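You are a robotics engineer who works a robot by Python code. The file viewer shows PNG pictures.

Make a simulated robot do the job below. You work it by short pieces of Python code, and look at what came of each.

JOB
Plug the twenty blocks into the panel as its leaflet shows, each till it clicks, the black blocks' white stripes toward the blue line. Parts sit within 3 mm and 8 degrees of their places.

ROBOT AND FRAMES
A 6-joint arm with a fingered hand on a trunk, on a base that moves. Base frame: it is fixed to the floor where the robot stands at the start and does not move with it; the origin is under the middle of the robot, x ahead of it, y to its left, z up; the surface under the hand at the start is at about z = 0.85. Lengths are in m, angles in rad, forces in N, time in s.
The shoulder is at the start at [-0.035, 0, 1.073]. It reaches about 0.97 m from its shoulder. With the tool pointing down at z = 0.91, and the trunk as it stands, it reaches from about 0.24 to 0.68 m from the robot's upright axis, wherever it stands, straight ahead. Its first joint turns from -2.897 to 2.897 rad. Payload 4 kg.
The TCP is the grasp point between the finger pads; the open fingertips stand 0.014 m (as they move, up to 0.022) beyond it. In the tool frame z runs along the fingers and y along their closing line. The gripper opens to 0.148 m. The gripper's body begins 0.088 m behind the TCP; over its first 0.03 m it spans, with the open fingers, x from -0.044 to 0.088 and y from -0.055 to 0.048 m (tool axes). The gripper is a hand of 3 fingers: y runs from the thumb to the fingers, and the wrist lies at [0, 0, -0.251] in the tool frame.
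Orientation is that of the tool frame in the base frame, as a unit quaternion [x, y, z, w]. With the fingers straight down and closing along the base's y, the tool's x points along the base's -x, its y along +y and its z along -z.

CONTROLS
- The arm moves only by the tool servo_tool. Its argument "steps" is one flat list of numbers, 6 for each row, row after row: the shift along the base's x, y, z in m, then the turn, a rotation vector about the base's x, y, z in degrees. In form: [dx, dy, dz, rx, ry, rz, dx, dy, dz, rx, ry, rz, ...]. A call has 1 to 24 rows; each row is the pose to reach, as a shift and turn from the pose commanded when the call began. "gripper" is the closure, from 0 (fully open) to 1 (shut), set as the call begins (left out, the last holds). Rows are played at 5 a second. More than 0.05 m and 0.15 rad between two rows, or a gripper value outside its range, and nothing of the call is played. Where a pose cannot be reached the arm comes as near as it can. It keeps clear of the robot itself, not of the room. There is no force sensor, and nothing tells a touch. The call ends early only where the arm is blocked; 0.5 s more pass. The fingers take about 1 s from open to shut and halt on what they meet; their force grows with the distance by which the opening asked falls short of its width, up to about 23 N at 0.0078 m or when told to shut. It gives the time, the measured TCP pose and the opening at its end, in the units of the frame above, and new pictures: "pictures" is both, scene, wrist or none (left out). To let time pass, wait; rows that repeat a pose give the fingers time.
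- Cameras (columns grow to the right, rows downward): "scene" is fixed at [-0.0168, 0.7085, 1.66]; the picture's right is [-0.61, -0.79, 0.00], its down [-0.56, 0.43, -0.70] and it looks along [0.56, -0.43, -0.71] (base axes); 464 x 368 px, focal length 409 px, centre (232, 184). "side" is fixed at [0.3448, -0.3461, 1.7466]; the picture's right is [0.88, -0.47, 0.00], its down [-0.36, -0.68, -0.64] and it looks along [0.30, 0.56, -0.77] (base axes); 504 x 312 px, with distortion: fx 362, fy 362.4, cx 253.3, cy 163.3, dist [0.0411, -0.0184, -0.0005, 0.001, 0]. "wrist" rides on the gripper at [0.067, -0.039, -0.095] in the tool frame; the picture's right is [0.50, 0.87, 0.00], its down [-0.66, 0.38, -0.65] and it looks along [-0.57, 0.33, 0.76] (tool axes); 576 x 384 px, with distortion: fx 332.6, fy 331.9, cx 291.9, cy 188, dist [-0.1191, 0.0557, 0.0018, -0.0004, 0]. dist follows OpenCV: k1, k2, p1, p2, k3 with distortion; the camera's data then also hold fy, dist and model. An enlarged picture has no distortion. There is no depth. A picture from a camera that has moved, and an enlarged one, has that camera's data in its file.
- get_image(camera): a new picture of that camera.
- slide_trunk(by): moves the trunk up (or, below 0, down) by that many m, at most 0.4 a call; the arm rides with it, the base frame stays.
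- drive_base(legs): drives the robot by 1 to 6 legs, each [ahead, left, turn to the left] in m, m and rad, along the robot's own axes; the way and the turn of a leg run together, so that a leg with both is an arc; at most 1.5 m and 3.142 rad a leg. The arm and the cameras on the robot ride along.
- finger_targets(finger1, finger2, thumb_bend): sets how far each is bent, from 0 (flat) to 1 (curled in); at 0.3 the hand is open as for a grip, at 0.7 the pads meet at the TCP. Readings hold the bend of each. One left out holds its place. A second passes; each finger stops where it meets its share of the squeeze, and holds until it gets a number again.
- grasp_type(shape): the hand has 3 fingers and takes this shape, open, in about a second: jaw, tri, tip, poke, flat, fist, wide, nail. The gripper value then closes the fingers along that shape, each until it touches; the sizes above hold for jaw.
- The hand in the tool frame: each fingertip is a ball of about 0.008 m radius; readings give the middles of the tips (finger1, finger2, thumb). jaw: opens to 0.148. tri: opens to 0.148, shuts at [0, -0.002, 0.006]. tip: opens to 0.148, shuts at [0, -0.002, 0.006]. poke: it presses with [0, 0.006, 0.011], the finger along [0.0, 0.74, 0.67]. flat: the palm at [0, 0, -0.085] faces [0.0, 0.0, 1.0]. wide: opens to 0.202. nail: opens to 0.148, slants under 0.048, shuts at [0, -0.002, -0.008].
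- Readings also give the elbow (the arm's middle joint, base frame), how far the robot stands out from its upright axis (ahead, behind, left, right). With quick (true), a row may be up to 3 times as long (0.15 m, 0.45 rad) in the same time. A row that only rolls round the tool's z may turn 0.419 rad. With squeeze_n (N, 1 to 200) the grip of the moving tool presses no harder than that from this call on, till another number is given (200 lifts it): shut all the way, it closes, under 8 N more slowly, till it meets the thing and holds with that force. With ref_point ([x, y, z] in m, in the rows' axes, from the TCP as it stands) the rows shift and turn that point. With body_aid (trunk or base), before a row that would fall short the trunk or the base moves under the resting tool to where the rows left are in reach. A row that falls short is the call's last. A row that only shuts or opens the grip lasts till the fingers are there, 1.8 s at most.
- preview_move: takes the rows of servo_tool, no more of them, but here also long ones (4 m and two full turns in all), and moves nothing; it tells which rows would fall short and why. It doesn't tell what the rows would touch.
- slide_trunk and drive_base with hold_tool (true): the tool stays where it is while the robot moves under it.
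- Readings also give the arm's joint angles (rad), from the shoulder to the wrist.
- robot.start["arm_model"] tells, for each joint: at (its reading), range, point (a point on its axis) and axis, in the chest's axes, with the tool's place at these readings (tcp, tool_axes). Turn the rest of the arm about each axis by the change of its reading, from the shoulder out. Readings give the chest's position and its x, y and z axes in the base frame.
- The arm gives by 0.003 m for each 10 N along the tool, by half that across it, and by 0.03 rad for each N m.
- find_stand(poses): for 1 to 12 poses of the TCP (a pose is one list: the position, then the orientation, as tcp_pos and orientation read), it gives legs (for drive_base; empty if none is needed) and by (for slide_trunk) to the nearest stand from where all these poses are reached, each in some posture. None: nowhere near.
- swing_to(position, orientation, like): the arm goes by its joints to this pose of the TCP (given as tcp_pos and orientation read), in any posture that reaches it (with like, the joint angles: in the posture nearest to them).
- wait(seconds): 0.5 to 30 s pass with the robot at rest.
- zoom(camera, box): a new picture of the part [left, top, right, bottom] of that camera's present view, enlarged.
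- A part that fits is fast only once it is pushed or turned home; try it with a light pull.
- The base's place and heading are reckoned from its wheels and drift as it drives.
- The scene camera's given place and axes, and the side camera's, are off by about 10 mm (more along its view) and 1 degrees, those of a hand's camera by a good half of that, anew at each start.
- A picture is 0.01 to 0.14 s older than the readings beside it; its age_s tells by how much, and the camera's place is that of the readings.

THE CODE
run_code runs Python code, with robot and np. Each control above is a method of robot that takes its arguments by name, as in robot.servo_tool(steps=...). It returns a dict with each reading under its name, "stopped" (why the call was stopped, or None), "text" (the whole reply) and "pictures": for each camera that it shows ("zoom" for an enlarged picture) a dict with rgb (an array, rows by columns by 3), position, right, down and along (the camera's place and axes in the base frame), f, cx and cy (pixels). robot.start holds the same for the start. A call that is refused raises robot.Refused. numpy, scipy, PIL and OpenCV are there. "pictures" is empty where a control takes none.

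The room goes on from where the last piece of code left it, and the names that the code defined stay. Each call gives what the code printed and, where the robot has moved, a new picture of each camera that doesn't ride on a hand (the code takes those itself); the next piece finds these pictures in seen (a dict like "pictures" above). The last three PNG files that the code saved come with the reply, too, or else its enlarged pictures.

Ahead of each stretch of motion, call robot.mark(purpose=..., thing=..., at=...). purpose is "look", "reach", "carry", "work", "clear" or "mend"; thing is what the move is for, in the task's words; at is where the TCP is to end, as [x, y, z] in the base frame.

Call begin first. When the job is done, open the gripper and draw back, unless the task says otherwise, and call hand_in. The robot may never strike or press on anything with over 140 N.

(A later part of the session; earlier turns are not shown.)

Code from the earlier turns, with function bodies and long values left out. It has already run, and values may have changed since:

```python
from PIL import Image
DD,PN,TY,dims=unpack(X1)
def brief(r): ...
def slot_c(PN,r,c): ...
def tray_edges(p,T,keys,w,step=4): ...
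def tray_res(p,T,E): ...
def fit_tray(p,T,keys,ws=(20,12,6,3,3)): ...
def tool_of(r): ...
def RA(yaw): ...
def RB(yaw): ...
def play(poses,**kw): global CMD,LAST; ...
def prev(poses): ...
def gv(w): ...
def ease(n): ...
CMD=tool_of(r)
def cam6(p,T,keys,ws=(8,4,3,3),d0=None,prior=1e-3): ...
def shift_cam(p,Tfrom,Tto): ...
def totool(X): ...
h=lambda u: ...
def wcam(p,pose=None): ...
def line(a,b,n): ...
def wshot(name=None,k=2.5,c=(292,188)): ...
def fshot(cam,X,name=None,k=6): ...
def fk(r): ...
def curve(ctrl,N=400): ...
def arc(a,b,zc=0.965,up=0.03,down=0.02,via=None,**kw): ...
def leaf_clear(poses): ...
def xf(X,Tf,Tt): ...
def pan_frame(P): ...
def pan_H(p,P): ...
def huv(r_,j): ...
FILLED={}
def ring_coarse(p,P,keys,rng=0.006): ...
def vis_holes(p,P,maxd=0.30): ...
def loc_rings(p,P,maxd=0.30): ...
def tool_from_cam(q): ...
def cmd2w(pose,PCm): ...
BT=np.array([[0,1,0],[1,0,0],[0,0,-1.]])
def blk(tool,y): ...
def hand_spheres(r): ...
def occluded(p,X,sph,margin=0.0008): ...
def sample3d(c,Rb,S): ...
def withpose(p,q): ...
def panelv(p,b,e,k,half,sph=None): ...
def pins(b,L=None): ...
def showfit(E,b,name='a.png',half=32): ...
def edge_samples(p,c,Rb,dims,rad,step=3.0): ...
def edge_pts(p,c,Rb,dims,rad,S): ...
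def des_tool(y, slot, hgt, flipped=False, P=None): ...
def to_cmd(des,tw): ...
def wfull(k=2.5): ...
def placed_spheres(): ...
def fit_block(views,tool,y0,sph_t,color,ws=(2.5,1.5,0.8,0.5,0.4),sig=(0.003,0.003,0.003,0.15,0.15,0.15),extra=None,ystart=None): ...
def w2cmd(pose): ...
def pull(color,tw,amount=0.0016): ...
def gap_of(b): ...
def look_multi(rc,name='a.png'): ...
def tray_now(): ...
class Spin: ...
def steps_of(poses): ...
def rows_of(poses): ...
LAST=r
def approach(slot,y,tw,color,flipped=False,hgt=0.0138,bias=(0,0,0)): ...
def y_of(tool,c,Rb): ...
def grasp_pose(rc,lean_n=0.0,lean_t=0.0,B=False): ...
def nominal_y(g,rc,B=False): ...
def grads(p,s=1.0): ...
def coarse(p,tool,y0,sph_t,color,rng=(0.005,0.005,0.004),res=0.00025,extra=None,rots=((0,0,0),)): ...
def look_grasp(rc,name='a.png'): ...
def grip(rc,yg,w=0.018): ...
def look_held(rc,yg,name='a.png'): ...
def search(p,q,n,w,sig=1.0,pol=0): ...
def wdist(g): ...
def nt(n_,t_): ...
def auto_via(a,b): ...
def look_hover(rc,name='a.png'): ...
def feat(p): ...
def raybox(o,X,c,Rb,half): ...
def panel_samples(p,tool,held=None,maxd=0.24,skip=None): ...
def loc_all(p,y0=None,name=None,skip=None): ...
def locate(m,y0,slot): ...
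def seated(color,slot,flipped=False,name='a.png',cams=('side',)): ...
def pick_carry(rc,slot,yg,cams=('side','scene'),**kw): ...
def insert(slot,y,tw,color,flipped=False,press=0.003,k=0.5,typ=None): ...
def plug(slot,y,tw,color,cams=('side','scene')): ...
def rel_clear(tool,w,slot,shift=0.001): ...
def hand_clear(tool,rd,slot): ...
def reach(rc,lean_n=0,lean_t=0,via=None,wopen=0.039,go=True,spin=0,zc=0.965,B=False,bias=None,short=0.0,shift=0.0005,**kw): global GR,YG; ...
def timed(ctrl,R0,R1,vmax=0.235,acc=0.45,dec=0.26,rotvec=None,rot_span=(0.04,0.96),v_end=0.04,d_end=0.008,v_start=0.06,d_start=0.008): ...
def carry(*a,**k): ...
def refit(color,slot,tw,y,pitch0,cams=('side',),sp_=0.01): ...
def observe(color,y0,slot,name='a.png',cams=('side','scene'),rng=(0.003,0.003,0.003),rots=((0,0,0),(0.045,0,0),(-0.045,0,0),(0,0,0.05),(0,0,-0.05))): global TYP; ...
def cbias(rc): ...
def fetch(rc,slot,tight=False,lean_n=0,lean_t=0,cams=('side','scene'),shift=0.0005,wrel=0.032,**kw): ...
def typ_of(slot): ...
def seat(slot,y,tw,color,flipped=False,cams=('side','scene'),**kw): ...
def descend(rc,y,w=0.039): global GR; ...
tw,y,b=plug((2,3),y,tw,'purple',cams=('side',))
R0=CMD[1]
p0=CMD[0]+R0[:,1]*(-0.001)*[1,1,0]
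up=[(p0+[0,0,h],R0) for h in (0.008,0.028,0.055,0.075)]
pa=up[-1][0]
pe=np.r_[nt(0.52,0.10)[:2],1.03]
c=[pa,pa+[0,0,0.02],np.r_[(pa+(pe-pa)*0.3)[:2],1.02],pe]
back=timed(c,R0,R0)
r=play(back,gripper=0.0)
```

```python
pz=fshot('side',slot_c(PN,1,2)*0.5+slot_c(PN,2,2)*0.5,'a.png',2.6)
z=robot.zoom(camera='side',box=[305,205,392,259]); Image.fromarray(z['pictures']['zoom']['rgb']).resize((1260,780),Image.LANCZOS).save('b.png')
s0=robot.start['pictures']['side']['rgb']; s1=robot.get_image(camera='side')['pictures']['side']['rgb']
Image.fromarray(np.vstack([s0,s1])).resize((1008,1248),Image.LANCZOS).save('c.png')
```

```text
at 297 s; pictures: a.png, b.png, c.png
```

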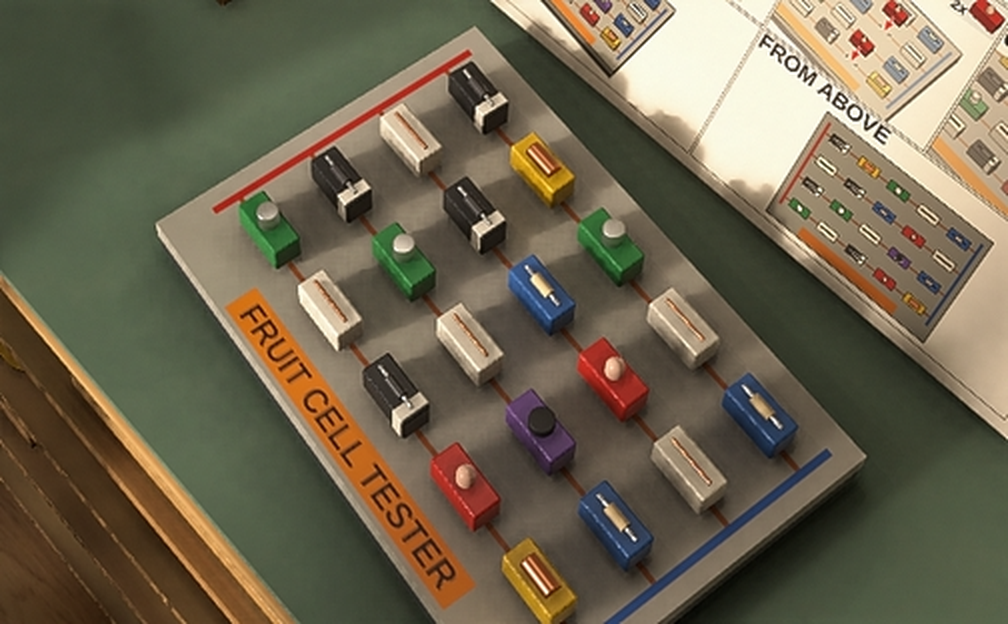

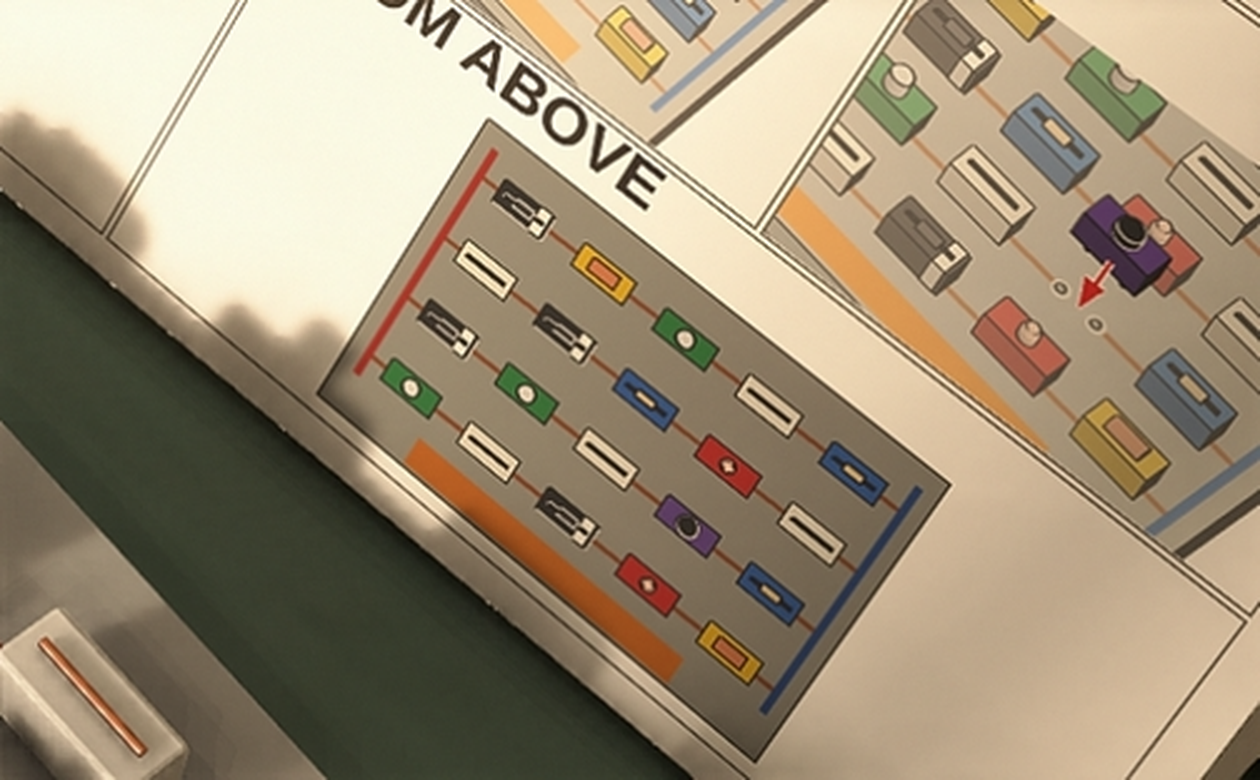

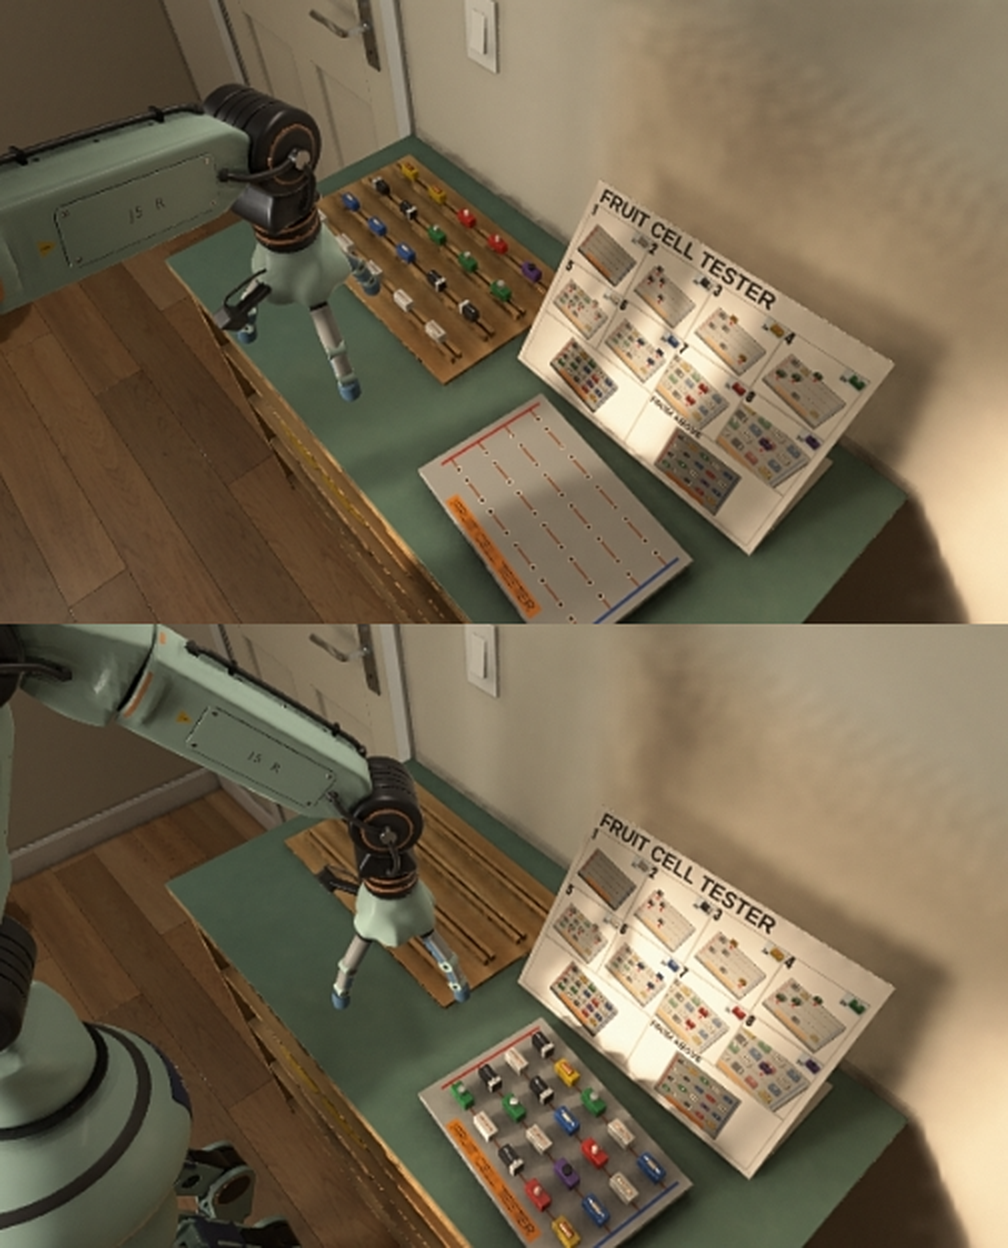

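```python
tiles=[]; Rb=RA(PN[3])@BT
for r_ in range(4):
    row=[]
    for c_ in range(5):
        col=FILLED[(r_,c_)]; c0=slot_c(PN,r_,c_)+[0,0,0.009]
        v=fshot('side',c0)
        T=(c0,RA(PN[3])); y0=y_of(T,c0,Rb); res=[]
        for gp in (0,0.0015,0.003):
            ys=y_of(T,c0+[0,0,gp],Rb)
            yy,info,E,sd=fit_block([v],T,ys,np.array([[0,0,-1,0.001]]),col,ws=(0.8,0.5),sig=(0.0001,0.0001,0.003,0.01,0.01,0.01))
            res.append((info[0][1]/max(1,info[0][0])-info[0][2],yy,info,E))
        sc,yy,info,E=max(res,key=lambda a:a[0]); bb=blk(T,yy)
        print((r_,c_),col,'dz mm',round((bb[0]-c0)[2]*1000,2),info)
        im=panelv(v,(c0,Rb),np.zeros((0,2)),pins((c0,Rb)),28)
        row.append(np.array(Image.fromarray(im).resize((300,300),Image.LANCZOS)))
    tiles.append(np.hstack(row))
Image.fromarray(np.vstack(tiles)).save('a.png')
```

```text
(0, 0) black dz mm -0.01 [(107, 106, 0.09)]
(0, 1) yellow dz mm 0.27 [(129, 126, 0.1)]
(0, 2) green dz mm -0.2 [(119, 119, 0.01)]
(0, 3) white dz mm -0.36 [(142, 103, 0.08)]
(0, 4) blue dz mm 0.07 [(148, 146, 0.05)]
(1, 0) white dz mm -0.18 [(126, 87, 0.11)]
(1, 1) black dz mm -0.03 [(112, 108, 0.01)]
(1, 2) blue dz mm -0.18 [(138, 138, 0.05)]
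(1, 3) red dz mm -0.16 [(142, 142, 0.08)]
(1, 4) white dz mm 0.19 [(150, 123, 0.05)]
(2, 0) black dz mm -0.15 [(108, 105, 0.01)]
(2, 1) green dz mm 0.17 [(123, 113, 0.09)]
(2, 2) white dz mm 0.02 [(137, 127, 0.11)]
(2, 3) purple dz mm 0.06 [(134, 130, 0.06)]
(2, 4) blue dz mm -0.06 [(152, 152, 0.05)]
(3, 0) green dz mm -0.03 [(121, 121, 0.01)]
(3, 1) white dz mm -0.14 [(136, 118, 0.07)]
(3, 2) black dz mm -0.36 [(120, 112, 0.01)]
(3, 3) red dz mm -0.02 [(148, 148, 0.01)]
(3, 4) yellow dz mm -0.53 [(153, 139, 0.01)]
at 297 s; pictures: a.png
```

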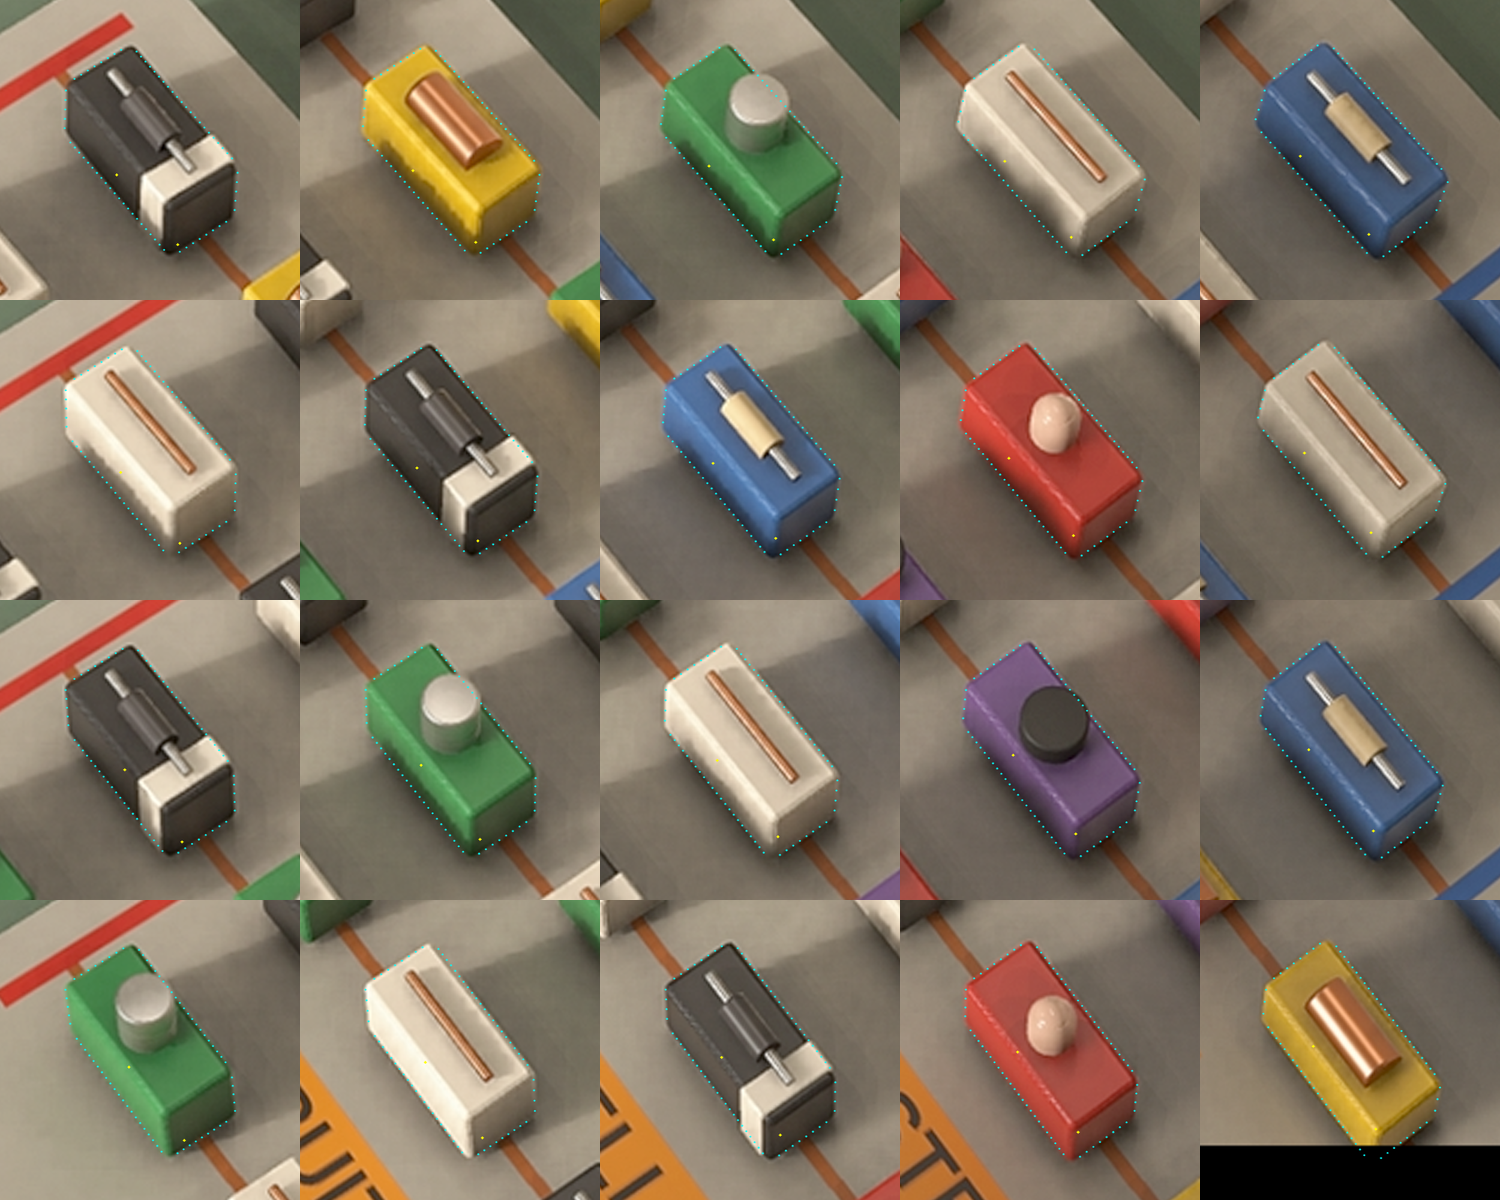

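Request:
hand_in()

```text
Handed in.
```

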